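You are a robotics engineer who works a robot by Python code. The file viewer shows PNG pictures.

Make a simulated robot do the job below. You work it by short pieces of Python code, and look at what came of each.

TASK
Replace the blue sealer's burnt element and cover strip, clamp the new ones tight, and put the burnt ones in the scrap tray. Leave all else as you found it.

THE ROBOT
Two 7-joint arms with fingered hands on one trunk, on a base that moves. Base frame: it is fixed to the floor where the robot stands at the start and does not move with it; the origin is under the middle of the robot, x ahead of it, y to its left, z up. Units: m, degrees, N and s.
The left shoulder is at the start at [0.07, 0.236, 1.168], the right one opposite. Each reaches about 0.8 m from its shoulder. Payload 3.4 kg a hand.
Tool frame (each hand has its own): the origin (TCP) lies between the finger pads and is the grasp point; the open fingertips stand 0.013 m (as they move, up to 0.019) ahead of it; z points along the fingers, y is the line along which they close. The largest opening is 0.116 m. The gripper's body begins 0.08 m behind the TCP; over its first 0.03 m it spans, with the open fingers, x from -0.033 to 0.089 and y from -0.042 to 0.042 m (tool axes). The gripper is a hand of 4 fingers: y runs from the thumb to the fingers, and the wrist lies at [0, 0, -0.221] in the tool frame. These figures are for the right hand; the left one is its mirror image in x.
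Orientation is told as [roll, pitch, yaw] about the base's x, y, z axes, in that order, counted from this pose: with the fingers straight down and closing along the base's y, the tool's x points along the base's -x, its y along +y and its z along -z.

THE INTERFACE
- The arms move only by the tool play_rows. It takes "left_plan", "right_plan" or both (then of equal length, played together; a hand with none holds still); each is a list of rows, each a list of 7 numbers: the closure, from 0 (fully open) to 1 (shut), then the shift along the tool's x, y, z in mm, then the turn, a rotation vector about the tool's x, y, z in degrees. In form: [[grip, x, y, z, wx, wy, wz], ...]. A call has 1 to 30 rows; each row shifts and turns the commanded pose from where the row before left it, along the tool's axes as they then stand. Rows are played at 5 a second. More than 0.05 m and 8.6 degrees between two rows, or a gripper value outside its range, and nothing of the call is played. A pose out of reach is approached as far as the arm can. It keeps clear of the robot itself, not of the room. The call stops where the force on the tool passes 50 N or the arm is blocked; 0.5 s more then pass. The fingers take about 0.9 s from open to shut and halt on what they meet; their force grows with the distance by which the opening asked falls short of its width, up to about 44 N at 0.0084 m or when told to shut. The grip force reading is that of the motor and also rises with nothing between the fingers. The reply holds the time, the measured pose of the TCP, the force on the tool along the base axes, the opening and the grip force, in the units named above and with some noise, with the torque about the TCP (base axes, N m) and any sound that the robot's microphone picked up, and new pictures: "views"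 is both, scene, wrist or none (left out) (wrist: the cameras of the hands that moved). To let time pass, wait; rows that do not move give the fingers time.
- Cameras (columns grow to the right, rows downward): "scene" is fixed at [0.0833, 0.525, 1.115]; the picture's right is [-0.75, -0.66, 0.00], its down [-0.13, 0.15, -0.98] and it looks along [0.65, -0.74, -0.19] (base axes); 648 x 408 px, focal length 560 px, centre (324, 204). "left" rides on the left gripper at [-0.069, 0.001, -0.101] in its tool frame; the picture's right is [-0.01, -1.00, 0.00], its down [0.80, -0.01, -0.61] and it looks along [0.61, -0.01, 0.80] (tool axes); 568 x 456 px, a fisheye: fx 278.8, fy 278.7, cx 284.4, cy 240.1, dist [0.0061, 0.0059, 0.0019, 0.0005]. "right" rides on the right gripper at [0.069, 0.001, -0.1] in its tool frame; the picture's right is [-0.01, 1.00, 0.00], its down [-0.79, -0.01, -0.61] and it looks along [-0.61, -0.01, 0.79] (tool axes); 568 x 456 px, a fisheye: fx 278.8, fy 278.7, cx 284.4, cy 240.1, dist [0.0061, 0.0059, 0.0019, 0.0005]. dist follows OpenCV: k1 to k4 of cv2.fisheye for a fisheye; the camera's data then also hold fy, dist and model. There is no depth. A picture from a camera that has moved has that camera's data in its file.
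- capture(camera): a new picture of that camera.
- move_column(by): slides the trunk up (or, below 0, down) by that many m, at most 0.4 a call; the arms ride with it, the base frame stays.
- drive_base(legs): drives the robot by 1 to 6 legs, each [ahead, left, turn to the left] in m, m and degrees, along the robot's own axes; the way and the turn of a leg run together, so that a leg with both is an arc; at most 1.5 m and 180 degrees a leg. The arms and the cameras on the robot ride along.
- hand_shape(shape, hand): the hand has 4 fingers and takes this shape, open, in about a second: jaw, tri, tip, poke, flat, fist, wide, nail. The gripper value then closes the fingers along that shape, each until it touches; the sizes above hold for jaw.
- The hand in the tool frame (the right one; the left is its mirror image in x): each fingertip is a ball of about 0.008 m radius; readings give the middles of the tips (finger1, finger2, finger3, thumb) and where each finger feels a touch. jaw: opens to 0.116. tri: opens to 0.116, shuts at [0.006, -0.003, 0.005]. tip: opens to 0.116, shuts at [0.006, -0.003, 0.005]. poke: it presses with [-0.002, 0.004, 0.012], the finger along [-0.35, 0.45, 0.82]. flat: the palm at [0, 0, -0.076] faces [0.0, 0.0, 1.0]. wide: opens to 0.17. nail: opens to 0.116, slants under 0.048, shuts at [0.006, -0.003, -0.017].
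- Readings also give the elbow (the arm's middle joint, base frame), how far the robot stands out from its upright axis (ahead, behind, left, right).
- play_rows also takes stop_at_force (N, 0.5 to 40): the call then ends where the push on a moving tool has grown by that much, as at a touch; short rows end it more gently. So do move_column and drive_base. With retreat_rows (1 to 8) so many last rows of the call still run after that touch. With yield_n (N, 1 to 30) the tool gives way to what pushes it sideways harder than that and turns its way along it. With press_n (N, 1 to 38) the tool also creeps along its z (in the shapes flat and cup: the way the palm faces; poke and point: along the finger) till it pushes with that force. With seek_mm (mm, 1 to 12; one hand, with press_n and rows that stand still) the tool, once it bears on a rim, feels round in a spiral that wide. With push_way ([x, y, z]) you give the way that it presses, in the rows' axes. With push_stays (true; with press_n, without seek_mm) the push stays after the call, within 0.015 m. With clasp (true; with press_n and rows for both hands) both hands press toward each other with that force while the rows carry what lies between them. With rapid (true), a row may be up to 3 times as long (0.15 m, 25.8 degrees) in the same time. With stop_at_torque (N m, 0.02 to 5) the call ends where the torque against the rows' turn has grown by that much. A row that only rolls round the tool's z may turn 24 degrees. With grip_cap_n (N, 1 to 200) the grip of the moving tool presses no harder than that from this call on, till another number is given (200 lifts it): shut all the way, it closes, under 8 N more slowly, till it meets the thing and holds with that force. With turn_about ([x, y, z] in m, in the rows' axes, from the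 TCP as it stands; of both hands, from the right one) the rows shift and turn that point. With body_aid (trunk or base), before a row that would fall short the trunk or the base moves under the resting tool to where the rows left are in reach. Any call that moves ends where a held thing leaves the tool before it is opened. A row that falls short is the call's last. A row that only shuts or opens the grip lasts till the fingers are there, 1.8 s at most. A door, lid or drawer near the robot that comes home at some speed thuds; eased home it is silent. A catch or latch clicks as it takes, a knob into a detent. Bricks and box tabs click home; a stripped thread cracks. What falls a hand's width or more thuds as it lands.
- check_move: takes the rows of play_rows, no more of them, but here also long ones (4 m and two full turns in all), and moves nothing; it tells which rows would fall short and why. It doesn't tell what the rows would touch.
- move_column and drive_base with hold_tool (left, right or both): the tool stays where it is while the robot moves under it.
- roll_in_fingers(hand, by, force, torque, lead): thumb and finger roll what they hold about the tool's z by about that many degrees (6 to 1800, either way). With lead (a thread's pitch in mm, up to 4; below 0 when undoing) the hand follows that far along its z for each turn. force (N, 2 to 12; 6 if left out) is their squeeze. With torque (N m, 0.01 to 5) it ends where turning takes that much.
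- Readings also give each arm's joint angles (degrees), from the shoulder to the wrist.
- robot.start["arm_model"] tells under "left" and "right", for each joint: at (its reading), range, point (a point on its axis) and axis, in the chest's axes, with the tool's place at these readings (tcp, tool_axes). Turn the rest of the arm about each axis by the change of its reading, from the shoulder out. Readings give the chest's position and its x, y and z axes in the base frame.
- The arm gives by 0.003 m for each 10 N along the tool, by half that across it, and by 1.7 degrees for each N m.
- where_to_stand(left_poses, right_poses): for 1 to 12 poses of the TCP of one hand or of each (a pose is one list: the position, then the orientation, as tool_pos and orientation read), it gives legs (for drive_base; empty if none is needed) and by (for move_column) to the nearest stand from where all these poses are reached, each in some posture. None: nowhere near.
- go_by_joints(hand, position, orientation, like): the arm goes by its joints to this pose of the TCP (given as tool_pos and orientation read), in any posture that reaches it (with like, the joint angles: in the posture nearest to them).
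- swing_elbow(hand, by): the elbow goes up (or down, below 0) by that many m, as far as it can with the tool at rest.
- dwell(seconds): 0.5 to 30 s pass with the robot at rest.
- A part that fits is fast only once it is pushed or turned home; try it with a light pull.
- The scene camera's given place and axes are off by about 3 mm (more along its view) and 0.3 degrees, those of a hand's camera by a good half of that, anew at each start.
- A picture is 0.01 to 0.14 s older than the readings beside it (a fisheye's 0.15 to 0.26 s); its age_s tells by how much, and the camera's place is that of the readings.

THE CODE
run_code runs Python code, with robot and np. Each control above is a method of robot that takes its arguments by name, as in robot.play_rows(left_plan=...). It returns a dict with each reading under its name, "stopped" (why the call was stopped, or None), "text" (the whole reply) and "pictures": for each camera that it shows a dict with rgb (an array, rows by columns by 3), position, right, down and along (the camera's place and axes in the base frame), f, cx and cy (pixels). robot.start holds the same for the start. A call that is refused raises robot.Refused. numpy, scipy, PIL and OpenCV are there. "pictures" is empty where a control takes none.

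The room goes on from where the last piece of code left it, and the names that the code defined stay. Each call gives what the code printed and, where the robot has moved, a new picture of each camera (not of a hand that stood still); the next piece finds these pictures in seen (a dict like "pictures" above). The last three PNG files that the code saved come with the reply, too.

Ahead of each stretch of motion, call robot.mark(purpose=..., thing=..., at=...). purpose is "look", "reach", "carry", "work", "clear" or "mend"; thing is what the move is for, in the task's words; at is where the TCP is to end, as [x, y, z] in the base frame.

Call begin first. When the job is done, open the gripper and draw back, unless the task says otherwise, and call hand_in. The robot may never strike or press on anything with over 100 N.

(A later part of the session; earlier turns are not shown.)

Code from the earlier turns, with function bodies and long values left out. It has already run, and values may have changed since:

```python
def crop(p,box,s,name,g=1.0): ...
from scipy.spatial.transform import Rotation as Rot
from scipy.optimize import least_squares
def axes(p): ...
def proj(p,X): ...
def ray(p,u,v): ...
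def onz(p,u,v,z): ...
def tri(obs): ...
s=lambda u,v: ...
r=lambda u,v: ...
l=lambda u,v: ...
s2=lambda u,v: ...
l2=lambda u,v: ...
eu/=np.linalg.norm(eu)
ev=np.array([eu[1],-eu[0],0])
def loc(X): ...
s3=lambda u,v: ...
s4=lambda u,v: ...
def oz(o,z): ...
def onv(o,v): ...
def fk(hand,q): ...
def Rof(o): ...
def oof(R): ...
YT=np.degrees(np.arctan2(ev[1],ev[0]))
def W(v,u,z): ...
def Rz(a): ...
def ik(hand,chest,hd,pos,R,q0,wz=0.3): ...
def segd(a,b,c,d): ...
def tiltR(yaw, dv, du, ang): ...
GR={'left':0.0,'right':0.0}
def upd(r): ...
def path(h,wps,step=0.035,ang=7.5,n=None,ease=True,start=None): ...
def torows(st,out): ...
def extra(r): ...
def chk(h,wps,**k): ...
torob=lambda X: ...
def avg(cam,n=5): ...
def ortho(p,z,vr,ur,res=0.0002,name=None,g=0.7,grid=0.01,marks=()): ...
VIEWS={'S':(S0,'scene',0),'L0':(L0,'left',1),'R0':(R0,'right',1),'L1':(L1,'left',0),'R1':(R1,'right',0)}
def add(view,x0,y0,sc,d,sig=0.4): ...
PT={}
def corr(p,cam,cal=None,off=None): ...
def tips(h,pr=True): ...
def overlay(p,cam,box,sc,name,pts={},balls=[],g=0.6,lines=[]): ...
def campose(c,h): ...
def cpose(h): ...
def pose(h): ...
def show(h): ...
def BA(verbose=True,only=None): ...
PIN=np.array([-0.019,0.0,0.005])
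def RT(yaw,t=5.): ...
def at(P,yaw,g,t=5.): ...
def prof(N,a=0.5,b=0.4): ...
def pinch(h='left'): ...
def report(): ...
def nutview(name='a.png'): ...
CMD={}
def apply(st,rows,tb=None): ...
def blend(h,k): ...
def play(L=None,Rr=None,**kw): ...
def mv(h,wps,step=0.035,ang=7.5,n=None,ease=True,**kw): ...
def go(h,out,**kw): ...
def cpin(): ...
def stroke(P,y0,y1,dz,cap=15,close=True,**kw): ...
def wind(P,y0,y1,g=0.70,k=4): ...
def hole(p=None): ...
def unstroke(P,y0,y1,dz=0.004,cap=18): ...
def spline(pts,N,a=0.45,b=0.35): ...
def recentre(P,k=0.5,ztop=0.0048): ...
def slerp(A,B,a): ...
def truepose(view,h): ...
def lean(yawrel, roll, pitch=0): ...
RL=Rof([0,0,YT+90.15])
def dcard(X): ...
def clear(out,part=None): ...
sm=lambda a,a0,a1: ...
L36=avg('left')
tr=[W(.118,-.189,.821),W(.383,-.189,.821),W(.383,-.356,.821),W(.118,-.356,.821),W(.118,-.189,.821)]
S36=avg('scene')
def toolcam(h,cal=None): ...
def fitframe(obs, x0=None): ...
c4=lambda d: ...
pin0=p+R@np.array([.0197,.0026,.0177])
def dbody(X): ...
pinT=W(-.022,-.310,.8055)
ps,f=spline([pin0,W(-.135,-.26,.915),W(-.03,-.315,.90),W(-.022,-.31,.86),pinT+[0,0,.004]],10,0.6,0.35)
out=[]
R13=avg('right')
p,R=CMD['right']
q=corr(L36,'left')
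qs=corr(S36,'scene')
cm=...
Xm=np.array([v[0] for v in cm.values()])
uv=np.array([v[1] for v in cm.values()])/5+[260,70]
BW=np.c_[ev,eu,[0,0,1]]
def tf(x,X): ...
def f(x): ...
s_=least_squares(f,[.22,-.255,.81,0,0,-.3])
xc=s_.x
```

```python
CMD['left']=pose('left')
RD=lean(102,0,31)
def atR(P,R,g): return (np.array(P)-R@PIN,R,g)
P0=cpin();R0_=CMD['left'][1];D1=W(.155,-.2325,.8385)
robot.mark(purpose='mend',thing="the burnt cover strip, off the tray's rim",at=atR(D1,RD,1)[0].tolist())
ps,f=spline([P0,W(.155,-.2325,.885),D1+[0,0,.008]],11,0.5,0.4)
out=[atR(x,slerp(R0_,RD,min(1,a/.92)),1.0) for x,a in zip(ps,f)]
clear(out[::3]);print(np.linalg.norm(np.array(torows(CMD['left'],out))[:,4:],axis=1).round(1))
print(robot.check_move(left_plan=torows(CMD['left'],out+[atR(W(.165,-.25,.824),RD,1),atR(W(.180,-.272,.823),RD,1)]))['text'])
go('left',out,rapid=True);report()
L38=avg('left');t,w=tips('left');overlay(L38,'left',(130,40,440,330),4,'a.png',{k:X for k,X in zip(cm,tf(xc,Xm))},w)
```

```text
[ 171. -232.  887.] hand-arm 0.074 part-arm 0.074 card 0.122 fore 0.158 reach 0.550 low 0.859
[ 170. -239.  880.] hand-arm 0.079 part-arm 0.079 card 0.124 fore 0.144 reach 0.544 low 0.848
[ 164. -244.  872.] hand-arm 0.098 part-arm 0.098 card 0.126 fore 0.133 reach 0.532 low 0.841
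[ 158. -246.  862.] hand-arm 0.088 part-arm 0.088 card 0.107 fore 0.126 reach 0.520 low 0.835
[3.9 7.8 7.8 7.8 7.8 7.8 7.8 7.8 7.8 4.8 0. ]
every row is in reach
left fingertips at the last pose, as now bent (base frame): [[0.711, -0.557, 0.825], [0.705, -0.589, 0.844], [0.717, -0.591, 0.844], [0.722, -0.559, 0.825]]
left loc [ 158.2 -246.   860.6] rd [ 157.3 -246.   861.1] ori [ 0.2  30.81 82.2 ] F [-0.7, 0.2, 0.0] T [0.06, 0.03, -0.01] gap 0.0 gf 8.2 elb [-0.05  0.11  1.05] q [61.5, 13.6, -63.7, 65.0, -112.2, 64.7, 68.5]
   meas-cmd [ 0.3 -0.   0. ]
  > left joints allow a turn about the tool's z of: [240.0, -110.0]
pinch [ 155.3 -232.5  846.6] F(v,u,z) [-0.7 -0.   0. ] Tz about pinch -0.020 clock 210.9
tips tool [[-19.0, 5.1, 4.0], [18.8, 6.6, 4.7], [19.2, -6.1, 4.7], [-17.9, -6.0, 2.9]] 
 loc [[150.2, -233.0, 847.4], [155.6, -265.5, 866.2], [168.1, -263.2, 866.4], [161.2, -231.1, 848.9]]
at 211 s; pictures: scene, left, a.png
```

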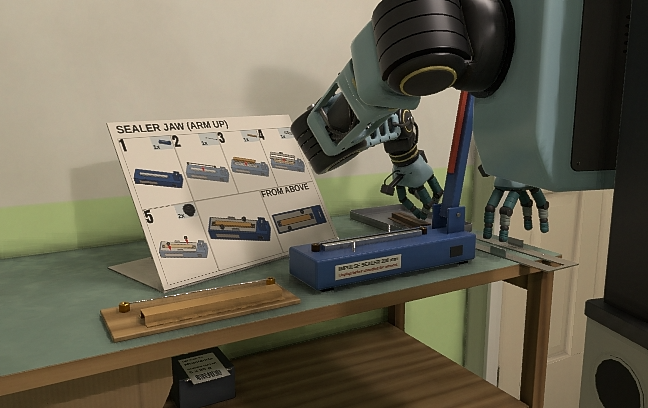

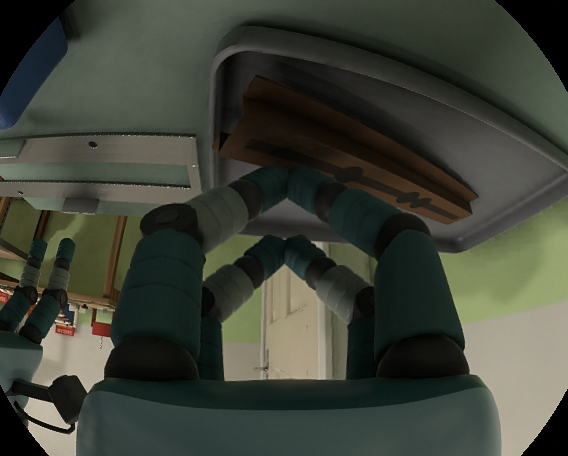

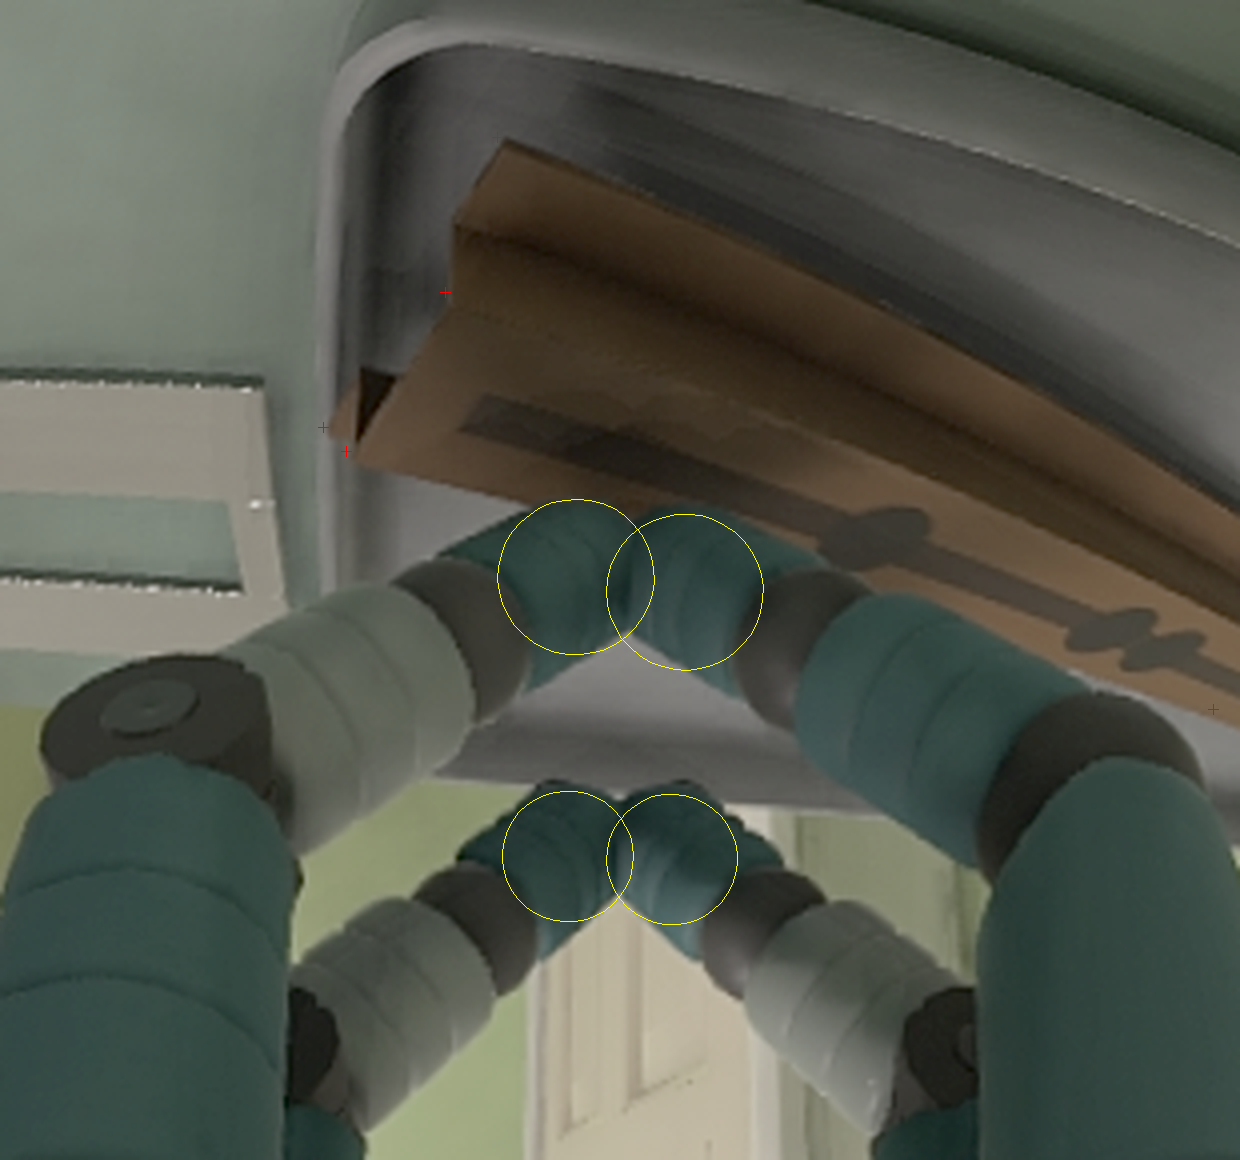

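```python
P=cpin()
go('left',[atR(P+[0,0,-z],RD,1) for z in [.004,.007,.009,.011,.013,.015,.017,.019]],stop_at_force=1.5);report()
P=cpin()
go('left',[atR(P+[0,0,-z]+d*ev,RD,1) for z,d in [(.001,.002),(.002,.006),(.004,.010)]]);report()
L39=avg('left');t,w=tips('left',False);overlay(L39,'left',(130,40,500,330),3.5,'a.png',{k:X for k,X in zip(cm,tf(xc,Xm))},w)
```

```text
left loc [ 159.7 -245.8  843.8] rd [ 157.9 -247.4  842.7] ori [ 0.24 30.83 82.27] F [1.0, -0.2, -0.6] T [0.02, -0.01, -0.01] gap 0.0 gf 7.9 elb [-0.05  0.11  1.05] q [60.3, 12.6, -64.1, 62.3, -112.4, 62.6, 66.8]
   meas-cmd [1.7 0.1 2.2]
  > left joints allow a turn about the tool's z of: [240.0, -110.0]
pinch [ 156.8 -232.3  829.8] F(v,u,z) [ 1.   0.1 -0.6] Tz about pinch 0.004 clock 213.0
left loc [ 167.9 -246.6  840. ] rd [ 166.5 -246.1  841.5] ori [ 0.3  30.84 82.28] F [-1.8, -0.4, 6.2] T [0.1, 0.09, 0.03] gap 0.0 gf 7.9 elb [-0.05  0.1   1.05] q [61.0, 11.1, -63.7, 58.3, -111.4, 62.2, 64.2]
   meas-cmd [-0.4 -0.7  1.9]
  > left joints allow a turn about the tool's z of: [230.0, -110.0]
pinch [ 165.  -233.2  826. ] F(v,u,z) [-1.6 -1.   6.2] Tz about pinch 0.006 clock 214.1
at 214 s; pictures: scene, left, a.png
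```

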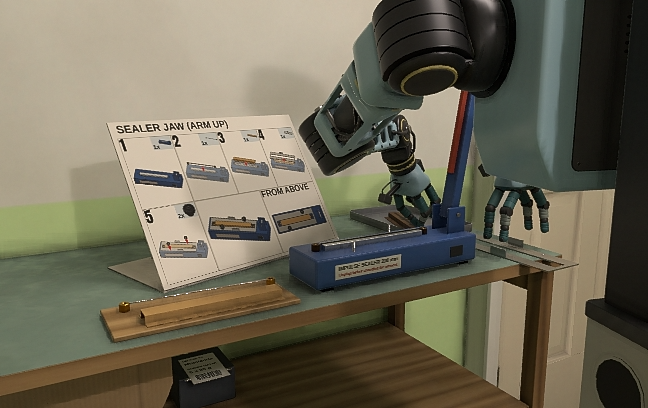

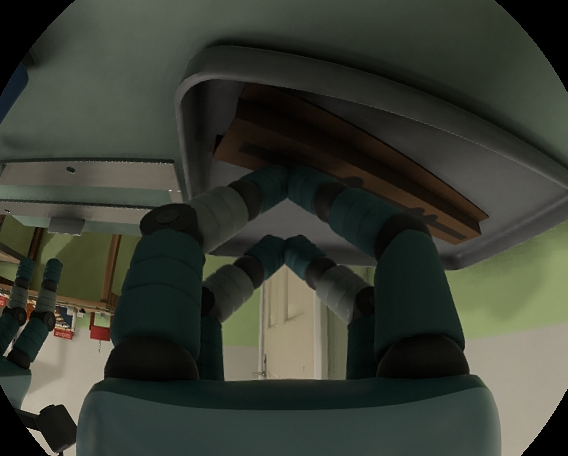

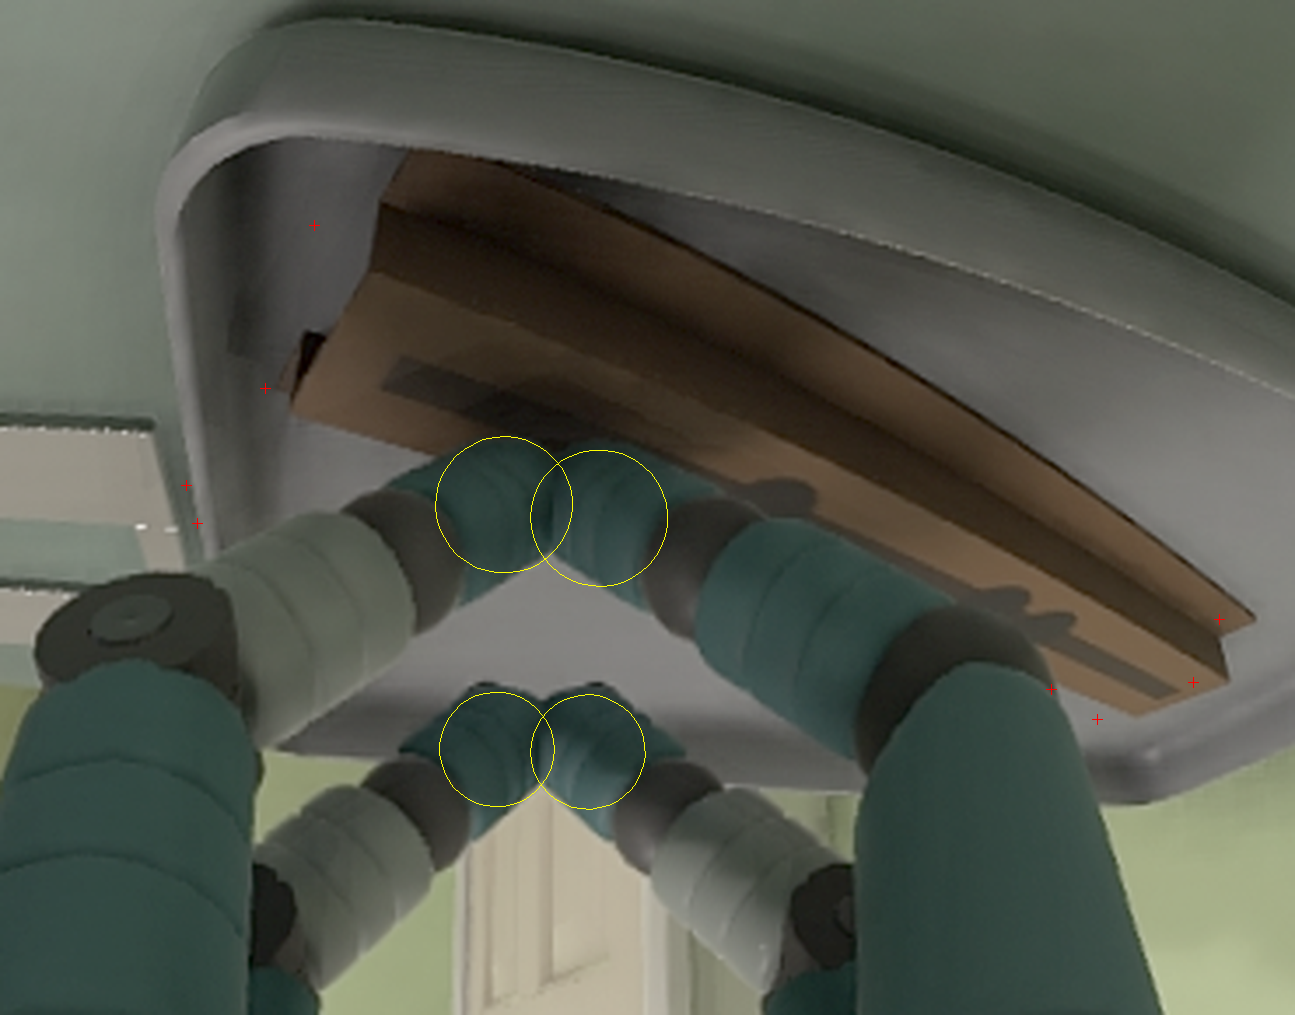

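```python
P=cpin()+[0,0,.0009]
go('left',[atR(P+a*(0.008*ev-0.041*eu),RD,1) for a in prof(7,.4,.4)]);report()
L40=avg('left');overlay(L40,'left',(100,20,568,330),2.8,'a.png',{},lines=[tr])
```

```text
left loc [ 176.  -289.3  840.7] rd [ 175.5 -289.1  840.6] ori [ 0.26 30.61 82.1 ] F [-0.4, 1.7, 5.0] T [0.08, -0.03, 0.01] gap 0.0 gf 8.0 elb [-0.06  0.04  1.06] q [65.5, -1.0, -63.6, 40.0, -110.1, 59.9, 58.6]
   meas-cmd [-0.4 -2.4  1.6]
  > left joints allow a turn about the tool's z of: [230.0, -120.0]
pinch [ 173.1 -275.7  826.7] F(v,u,z) [-1.   1.5  5. ] Tz about pinch 0.001 clock 216.1
at 216 s; pictures: scene, left, a.png
```

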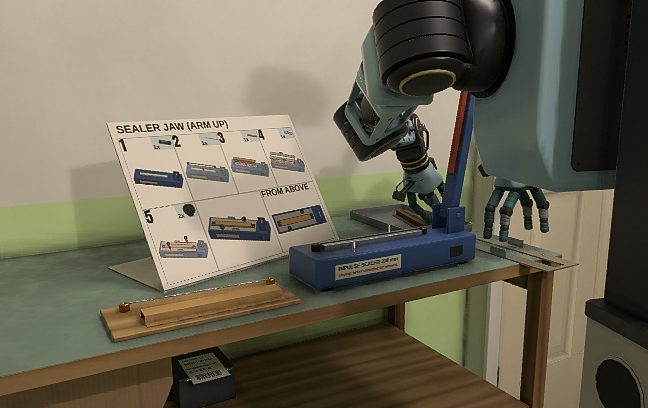

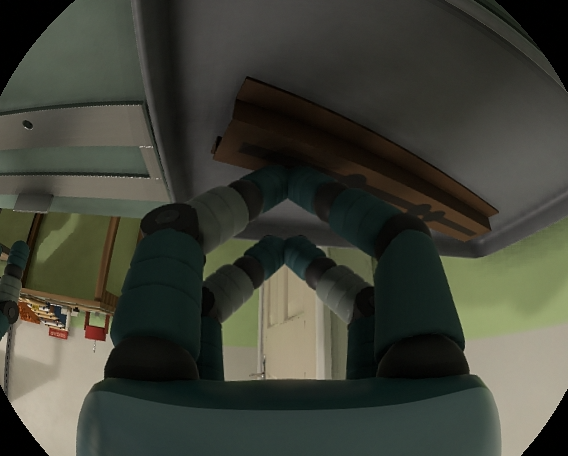

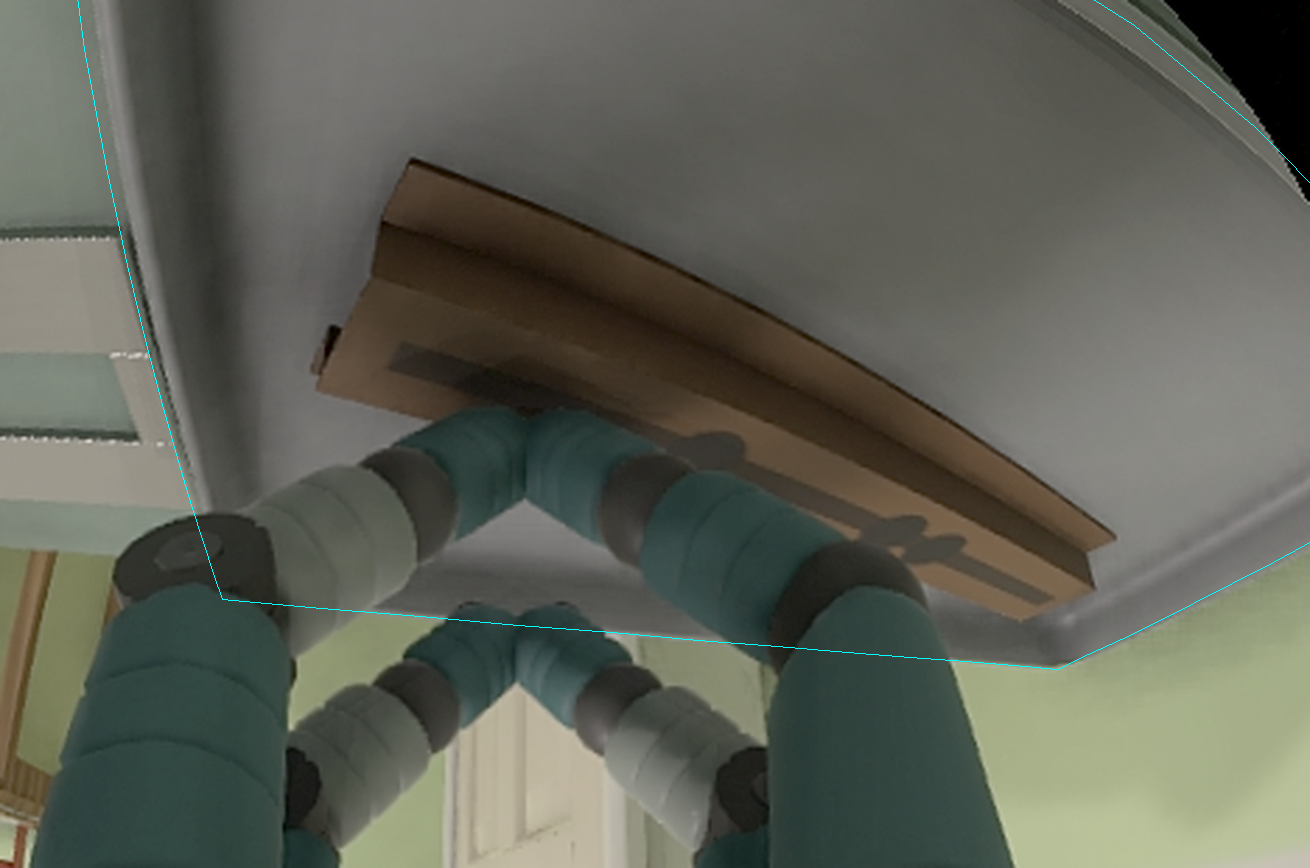

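```python
p,R=CMD['left'];tg=W(.0012,.040,.915)
robot.mark(purpose='reach',thing="the burnt element",at=W(.0012,.04,.87).tolist())
ps,f=spline([p,p+[0,0,.07],W(.17,-.10,.93),W(.08,.02,.93),tg],14)
out=[(x,slerp(R,RL,sm(a,.15,.9)),1-sm(a,.3,1)) for x,a in zip(ps,f)]
clear(out[::2])
go('left',out)
r_=upd(robot.hand_shape(shape='nail',hand='left'));GR['left']=0;show('left');tips('left')
L41=avg('left');VIEWS['L41']=(L41,'left',0);overlay(L41,'left',(184,20,384,380),3.8,'a.png',{k:PT[k] for k in ['P1','P2']})
```

```text
[ 176. -284.  853.] hand-arm 0.116 part-arm 0.116 card 0.121 fore 0.109 reach 0.557 low 0.827
[ 170. -233.  892.] hand-arm 0.097 part-arm 0.097 card 0.106 fore 0.144 reach 0.518 low 0.865
[ 156. -171.  910.] hand-arm 0.096 part-arm 0.096 card 0.095 fore 0.177 reach 0.485 low 0.885
[ 135. -110.  919.] hand-arm 0.090 part-arm 0.090 card 0.083 fore 0.198 reach 0.458 low 0.899
[106. -52. 924.] hand-arm 0.112 part-arm 0.112 card 0.095 fore 0.212 reach 0.426 low 0.909
[ 66.   0. 923.] hand-arm 0.143 part-arm 0.143 card 0.116 fore 0.224 reach 0.382 low 0.913
[ 12.  37. 917.] hand-arm 0.177 part-arm 0.177 card 0.148 fore 0.245 reach 0.322 low 0.907
left loc [  2.4  41.7 913. ] rd [  2.4  41.5 913. ] ori [-0.05  0.15 70.54] F [-0.5, -0.1, 0.3] T [0.01, -0.02, -0.03] gap 0.1147 gf 0.0 elb [-0.11  0.33  1.1 ] q [59.8, 62.5, -64.0, 126.9, -101.8, 96.9, 75.9]
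   meas-cmd [ 1.2  1.7 -2. ]
  > left joints allow a turn about the tool's z of: [240.0, -100.0]
left loc [  2.3  41.9 913. ] rd [  2.2  41.7 913. ] ori [ 0.05  0.11 70.53] F [-0.4, 0.4, 0.0] T [-0.02, -0.02, -0.03] gap 0.1147 gf 0.0 elb [-0.11  0.33  1.1 ] q [59.8, 62.5, -64.0, 126.8, -101.7, 97.0, 75.8]
tips tool [[-18.2, 66.0, 5.4], [18.7, 65.2, 4.5], [19.0, -66.5, 4.9], [-18.0, -66.5, 4.2]] 
 loc [[-63.8, 59.8, 907.6], [-62.8, 22.9, 908.6], [68.9, 23.3, 908.1], [68.7, 60.3, 908.7]]
at 220 s; pictures: scene, left, a.png
```

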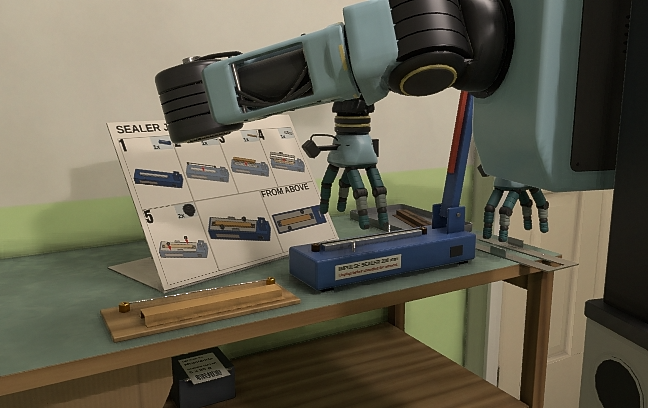

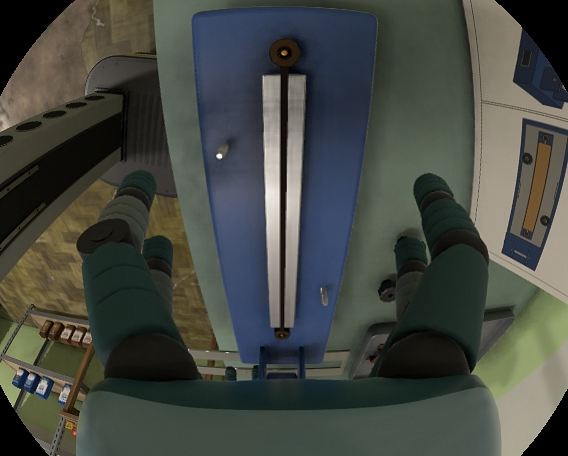

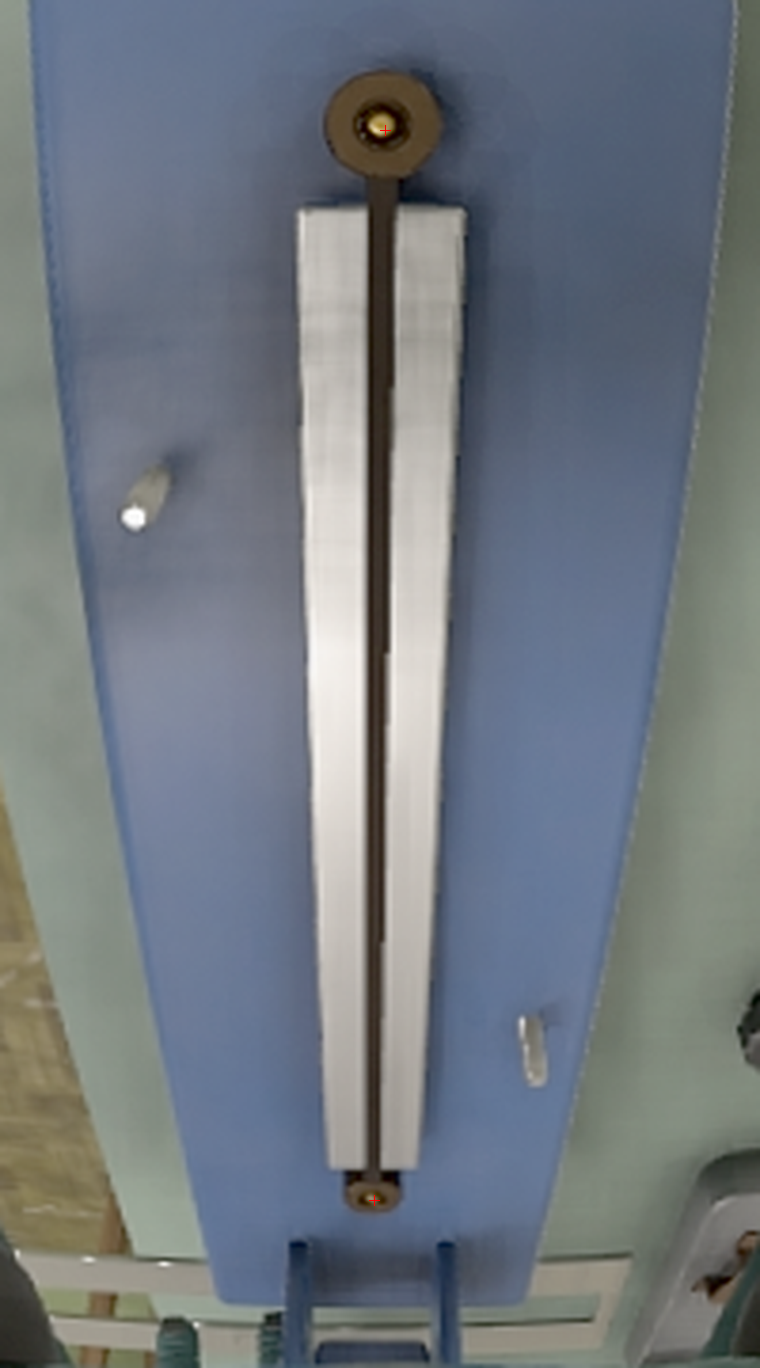

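```python
p,R=CMD['left'];tg=W(.0008,.042,.880);RL=Rof([0,0,YT+90.0])
go('left',[(p+a*(tg-p),RL,g) for a,g in [(.05,.3),(.2,.6),(.45,.8),(.75,.88),(1,.88)]])
t,w=tips('left');L42=avg('left');VIEWS['L42']=(L42,'left',0);S42=avg('scene')
overlay(L42,'left',(184,60,384,380),4.2,'a.png',{k:PT[k] for k in ['P1','P2']},w);crop(S42,(305,170,425,260),10,'b.png',0.7)
```

```text
left loc [  0.2  42.1 881.4] rd [ -0.2  41.7 881.4] ori [-0.05  0.09 69.94] F [-0.9, 0.3, 0.2] T [-0.02, 0.0, 0.01] gap 0.0207 gf 0.2 elb [-0.11  0.33  1.09] q [56.3, 62.6, -66.4, 126.4, -106.2, 93.1, 74.9]
   meas-cmd [-0.6  0.1  1.4]
  > left joints allow a turn about the tool's z of: [250.0, -100.0]
tips tool [[-18.8, 19.0, -17.4], [19.3, 20.2, -16.6], [19.1, -19.5, -17.2], [-17.9, -18.1, -16.1]] 
 loc [[-18.7, 61.1, 898.7], [-20.1, 23.0, 898.0], [19.6, 23.0, 898.6], [18.4, 60.0, 897.5]]
at 222 s; pictures: scene, left, a.png, b.png
```

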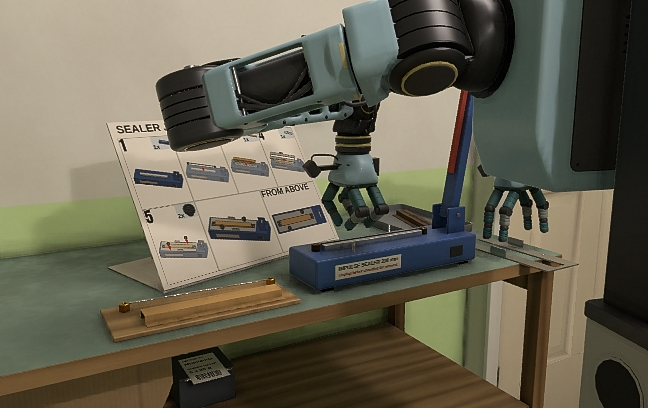

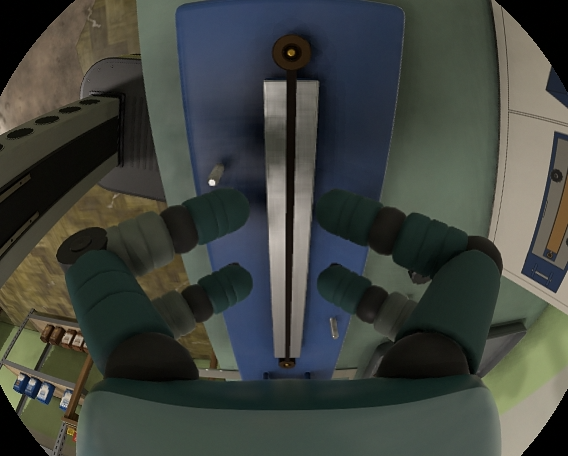

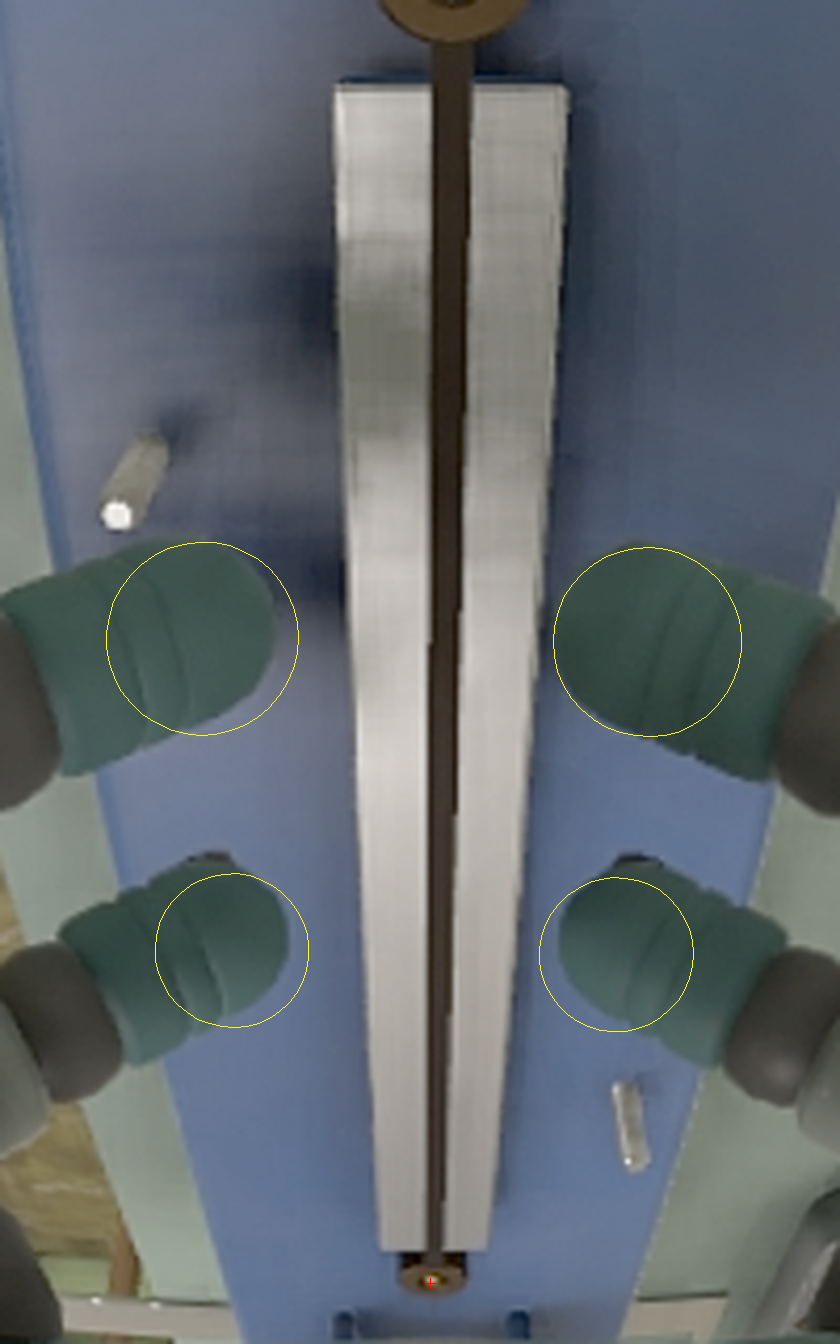

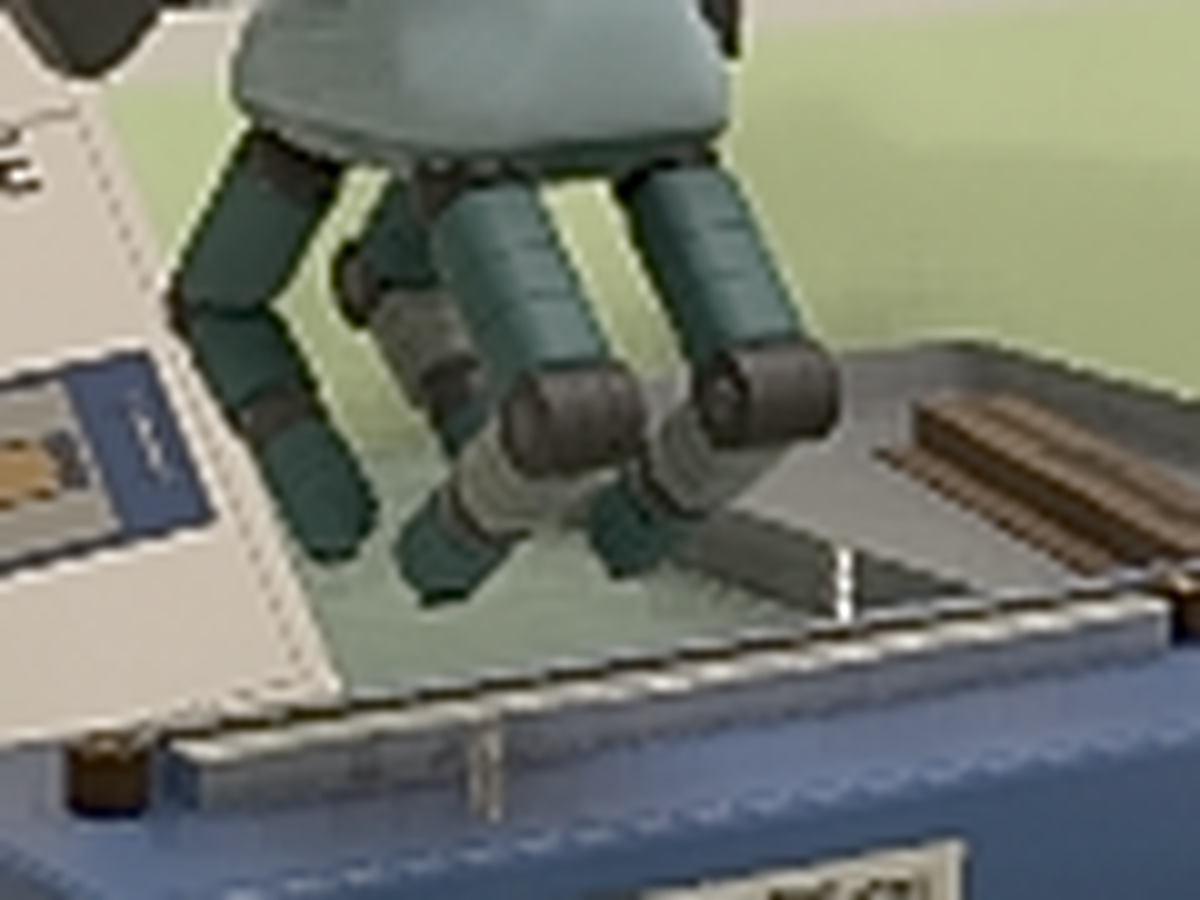

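```python
p,R=CMD['left'];tg=p+0.0022*ev+[0,0,-.016]
go('left',[(p+a*(tg-p),R,g) for a,g in [(.3,.95),(.75,.95),(1,.95)]])
t,w=tips('left');L43=avg('left');VIEWS['L43']=(L43,'left',0);S43=avg('scene')
overlay(L43,'left',(214,170,354,310),8,'a.png',{k:PT[k] for k in ['P1','P2']},w,g=0.45);crop(S43,(325,205,395,255),16,'b.png',0.6)
```

```text
left loc [  1.9  43.9 865. ] rd [  1.7  41.9 864.8] ori [ 0.15  0.02 69.99] F [0.0, -0.8, -0.1] T [-0.02, 0.03, 0.03] gap 0.0056 gf 0.0 elb [-0.11  0.33  1.09] q [54.8, 62.2, -67.6, 124.9, -108.2, 91.2, 74.1]
   meas-cmd [-1.   1.9  0.6]
  > left joints allow a turn about the tool's z of: [240.0, -100.0]
tips tool [[-19.5, 10.7, -18.9], [19.3, 10.4, -17.7], [19.0, -10.9, -17.9], [-19.2, -9.9, -17.9]] 
 loc [[-8.7, 63.5, 883.9], [-8.6, 24.7, 882.7], [12.7, 24.9, 882.9], [11.9, 63.1, 882.9]]
at 223 s; pictures: scene, left, a.png, b.png
```

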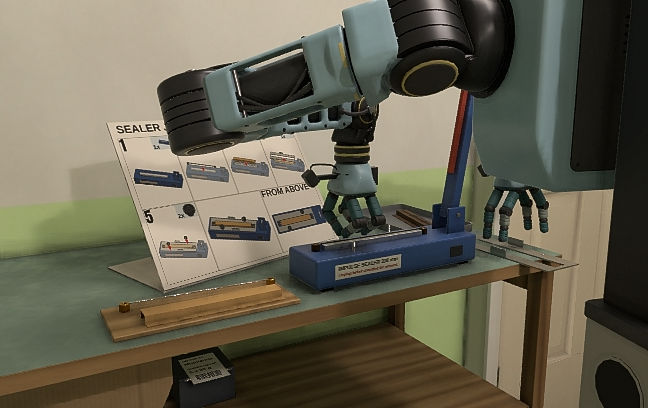

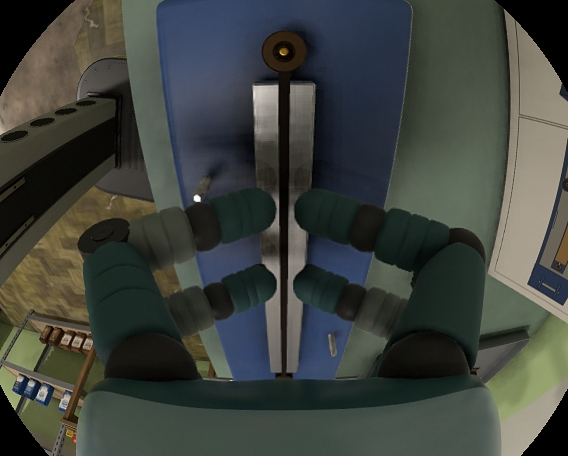

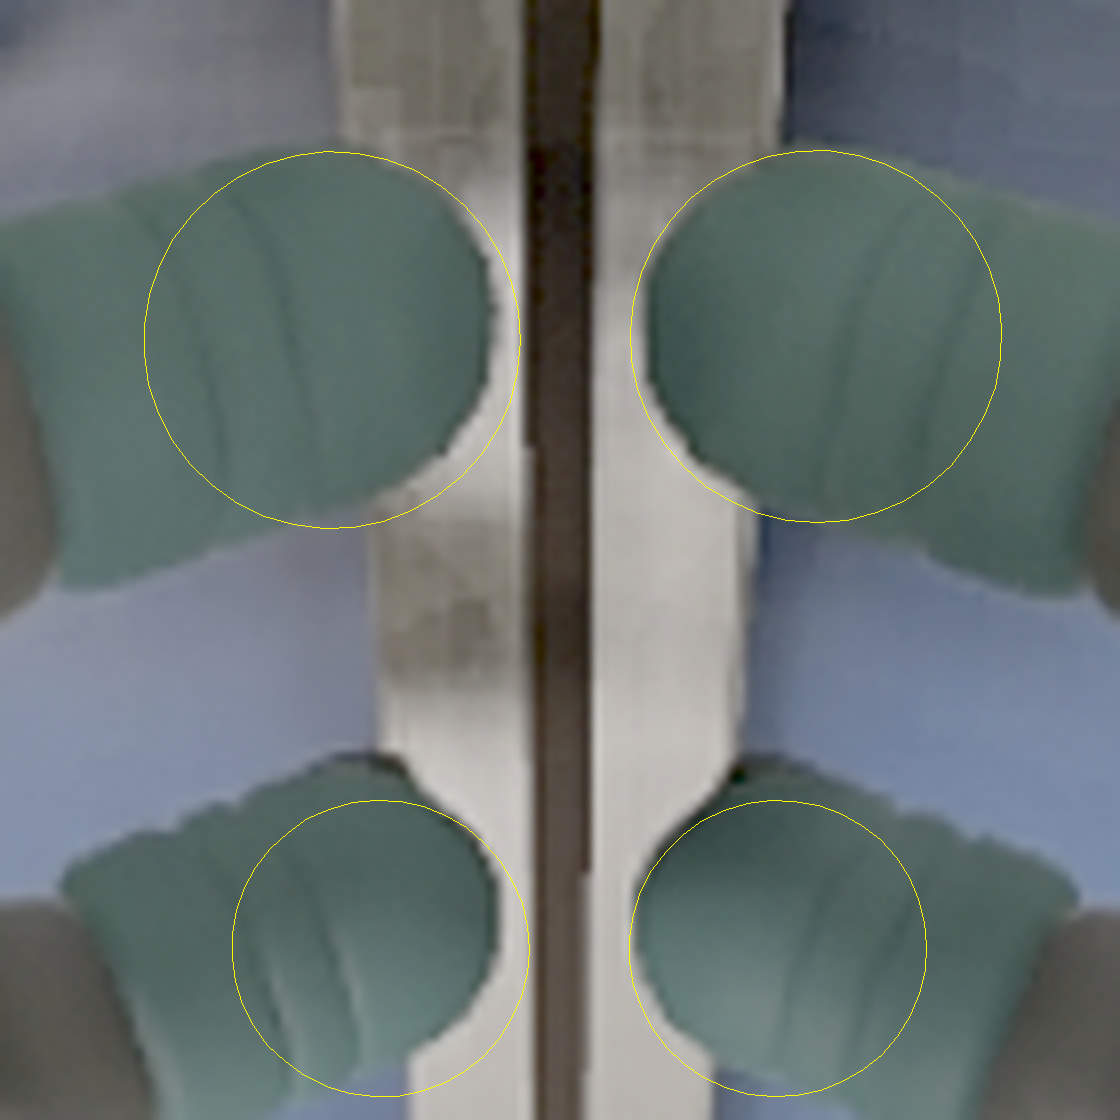

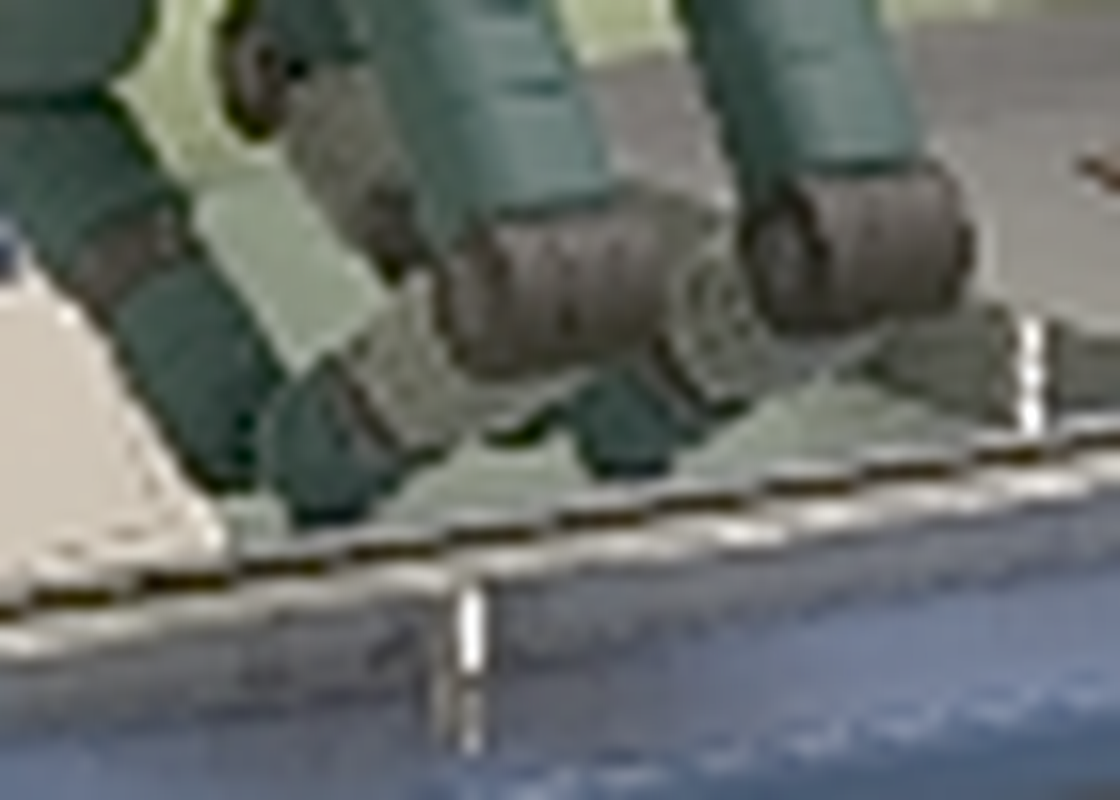

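```python
p,R=CMD['left'];p=p-0.0003*ev
go('left',[(p+[0,0,-z],R,.965) for z in [.003,.006,.008,.010,.012,.014]],stop_at_force=2.5)
play(L=[[.965,0,0,0,0,0,0]]*2,press_n=3);t,w=tips('left')
L44=avg('left');overlay(L44,'left',(214,170,354,310),8,'a.png',{},w,g=0.45)
play(L=[[1.0,0,0,0,0,0,0]]*2,press_n=3,grip_cap_n=5);t,w=tips('left')
L45=avg('left');overlay(L45,'left',(214,170,354,310),8,'b.png',{},w,g=0.45)
```

```text
left loc [  4.5  42.2 857.6] rd [  3.9  42.1 858.1] ori [ 0.07  0.12 69.97] F [-0.3, -0.5, 0.9] T [-0.03, -0.01, -0.02] gap 0.0037 gf 0.1 elb [-0.11  0.33  1.09] q [54.1, 61.9, -68.0, 124.2, -109.2, 90.4, 73.8]
   meas-cmd [ 2.1 -0.3  7.1]
STOPPED stopped in row 5 (left hand): the force on the tool changed by as much as was asked; the commanded pose now lies on the row's line, as far along as the tool got
  > left_touch: [-, -, -, [-0.014, -0.0069, -0.0085]]
  > left joints allow a turn about the tool's z of: [240.0, -100.0]
  > stopped in row 5 (left hand): the force on the tool changed by as much as was asked; the commanded pose now lies on the row's line, as far along as the tool got
left loc [  4.2  42.  857.7] rd [  3.6  41.9 858.1] ori [ 0.05  0.1  69.99] F [-0.2, 0.2, 2.1] T [0.01, -0.02, -0.02] gap 0.0037 gf 0.0 elb [-0.11  0.33  1.09] q [54.1, 61.9, -68.0, 124.2, -109.3, 90.5, 73.9]
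   meas-cmd [-0.3 -0.2  0.1]
  > left_touch: [-, -, -, [-0.0135, -0.0072, -0.0082]]
  > left joints allow a turn about the tool's z of: [240.0, -100.0]
tips tool [[-19.1, 10.6, -17.8], [19.1, 10.3, -17.0], [19.1, -10.8, -17.7], [-19.2, -9.9, -17.9]] 
 loc [[-6.3, 61.2, 875.5], [-6.2, 23.0, 874.7], [14.9, 22.9, 875.4], [14.2, 61.2, 875.6]]
left loc [  4.   42.1 857.3] rd [  3.4  42.  857.8] ori [ 0.07  0.12 69.98] F [-0.1, -0.8, 0.6] T [0.05, 0.02, 0.01] gap 0.0 gf 5.0 elb [-0.11  0.33  1.09] q [54.0, 61.9, -68.0, 124.3, -109.3, 90.4, 73.8]
   meas-cmd [-0.3  0.1  0.3]
  > left joints allow a turn about the tool's z of: [240.0, -100.0]
tips tool [[-19.0, 5.9, -17.1], [19.4, 5.9, -16.8], [19.5, -6.1, -16.6], [-18.5, -6.6, -15.9]] 
 loc [[-1.8, 61.2, 874.4], [-2.0, 22.8, 874.2], [10.0, 22.6, 874.0], [10.7, 60.6, 873.2]]
at 226 s; pictures: scene, left, a.png, b.png
```

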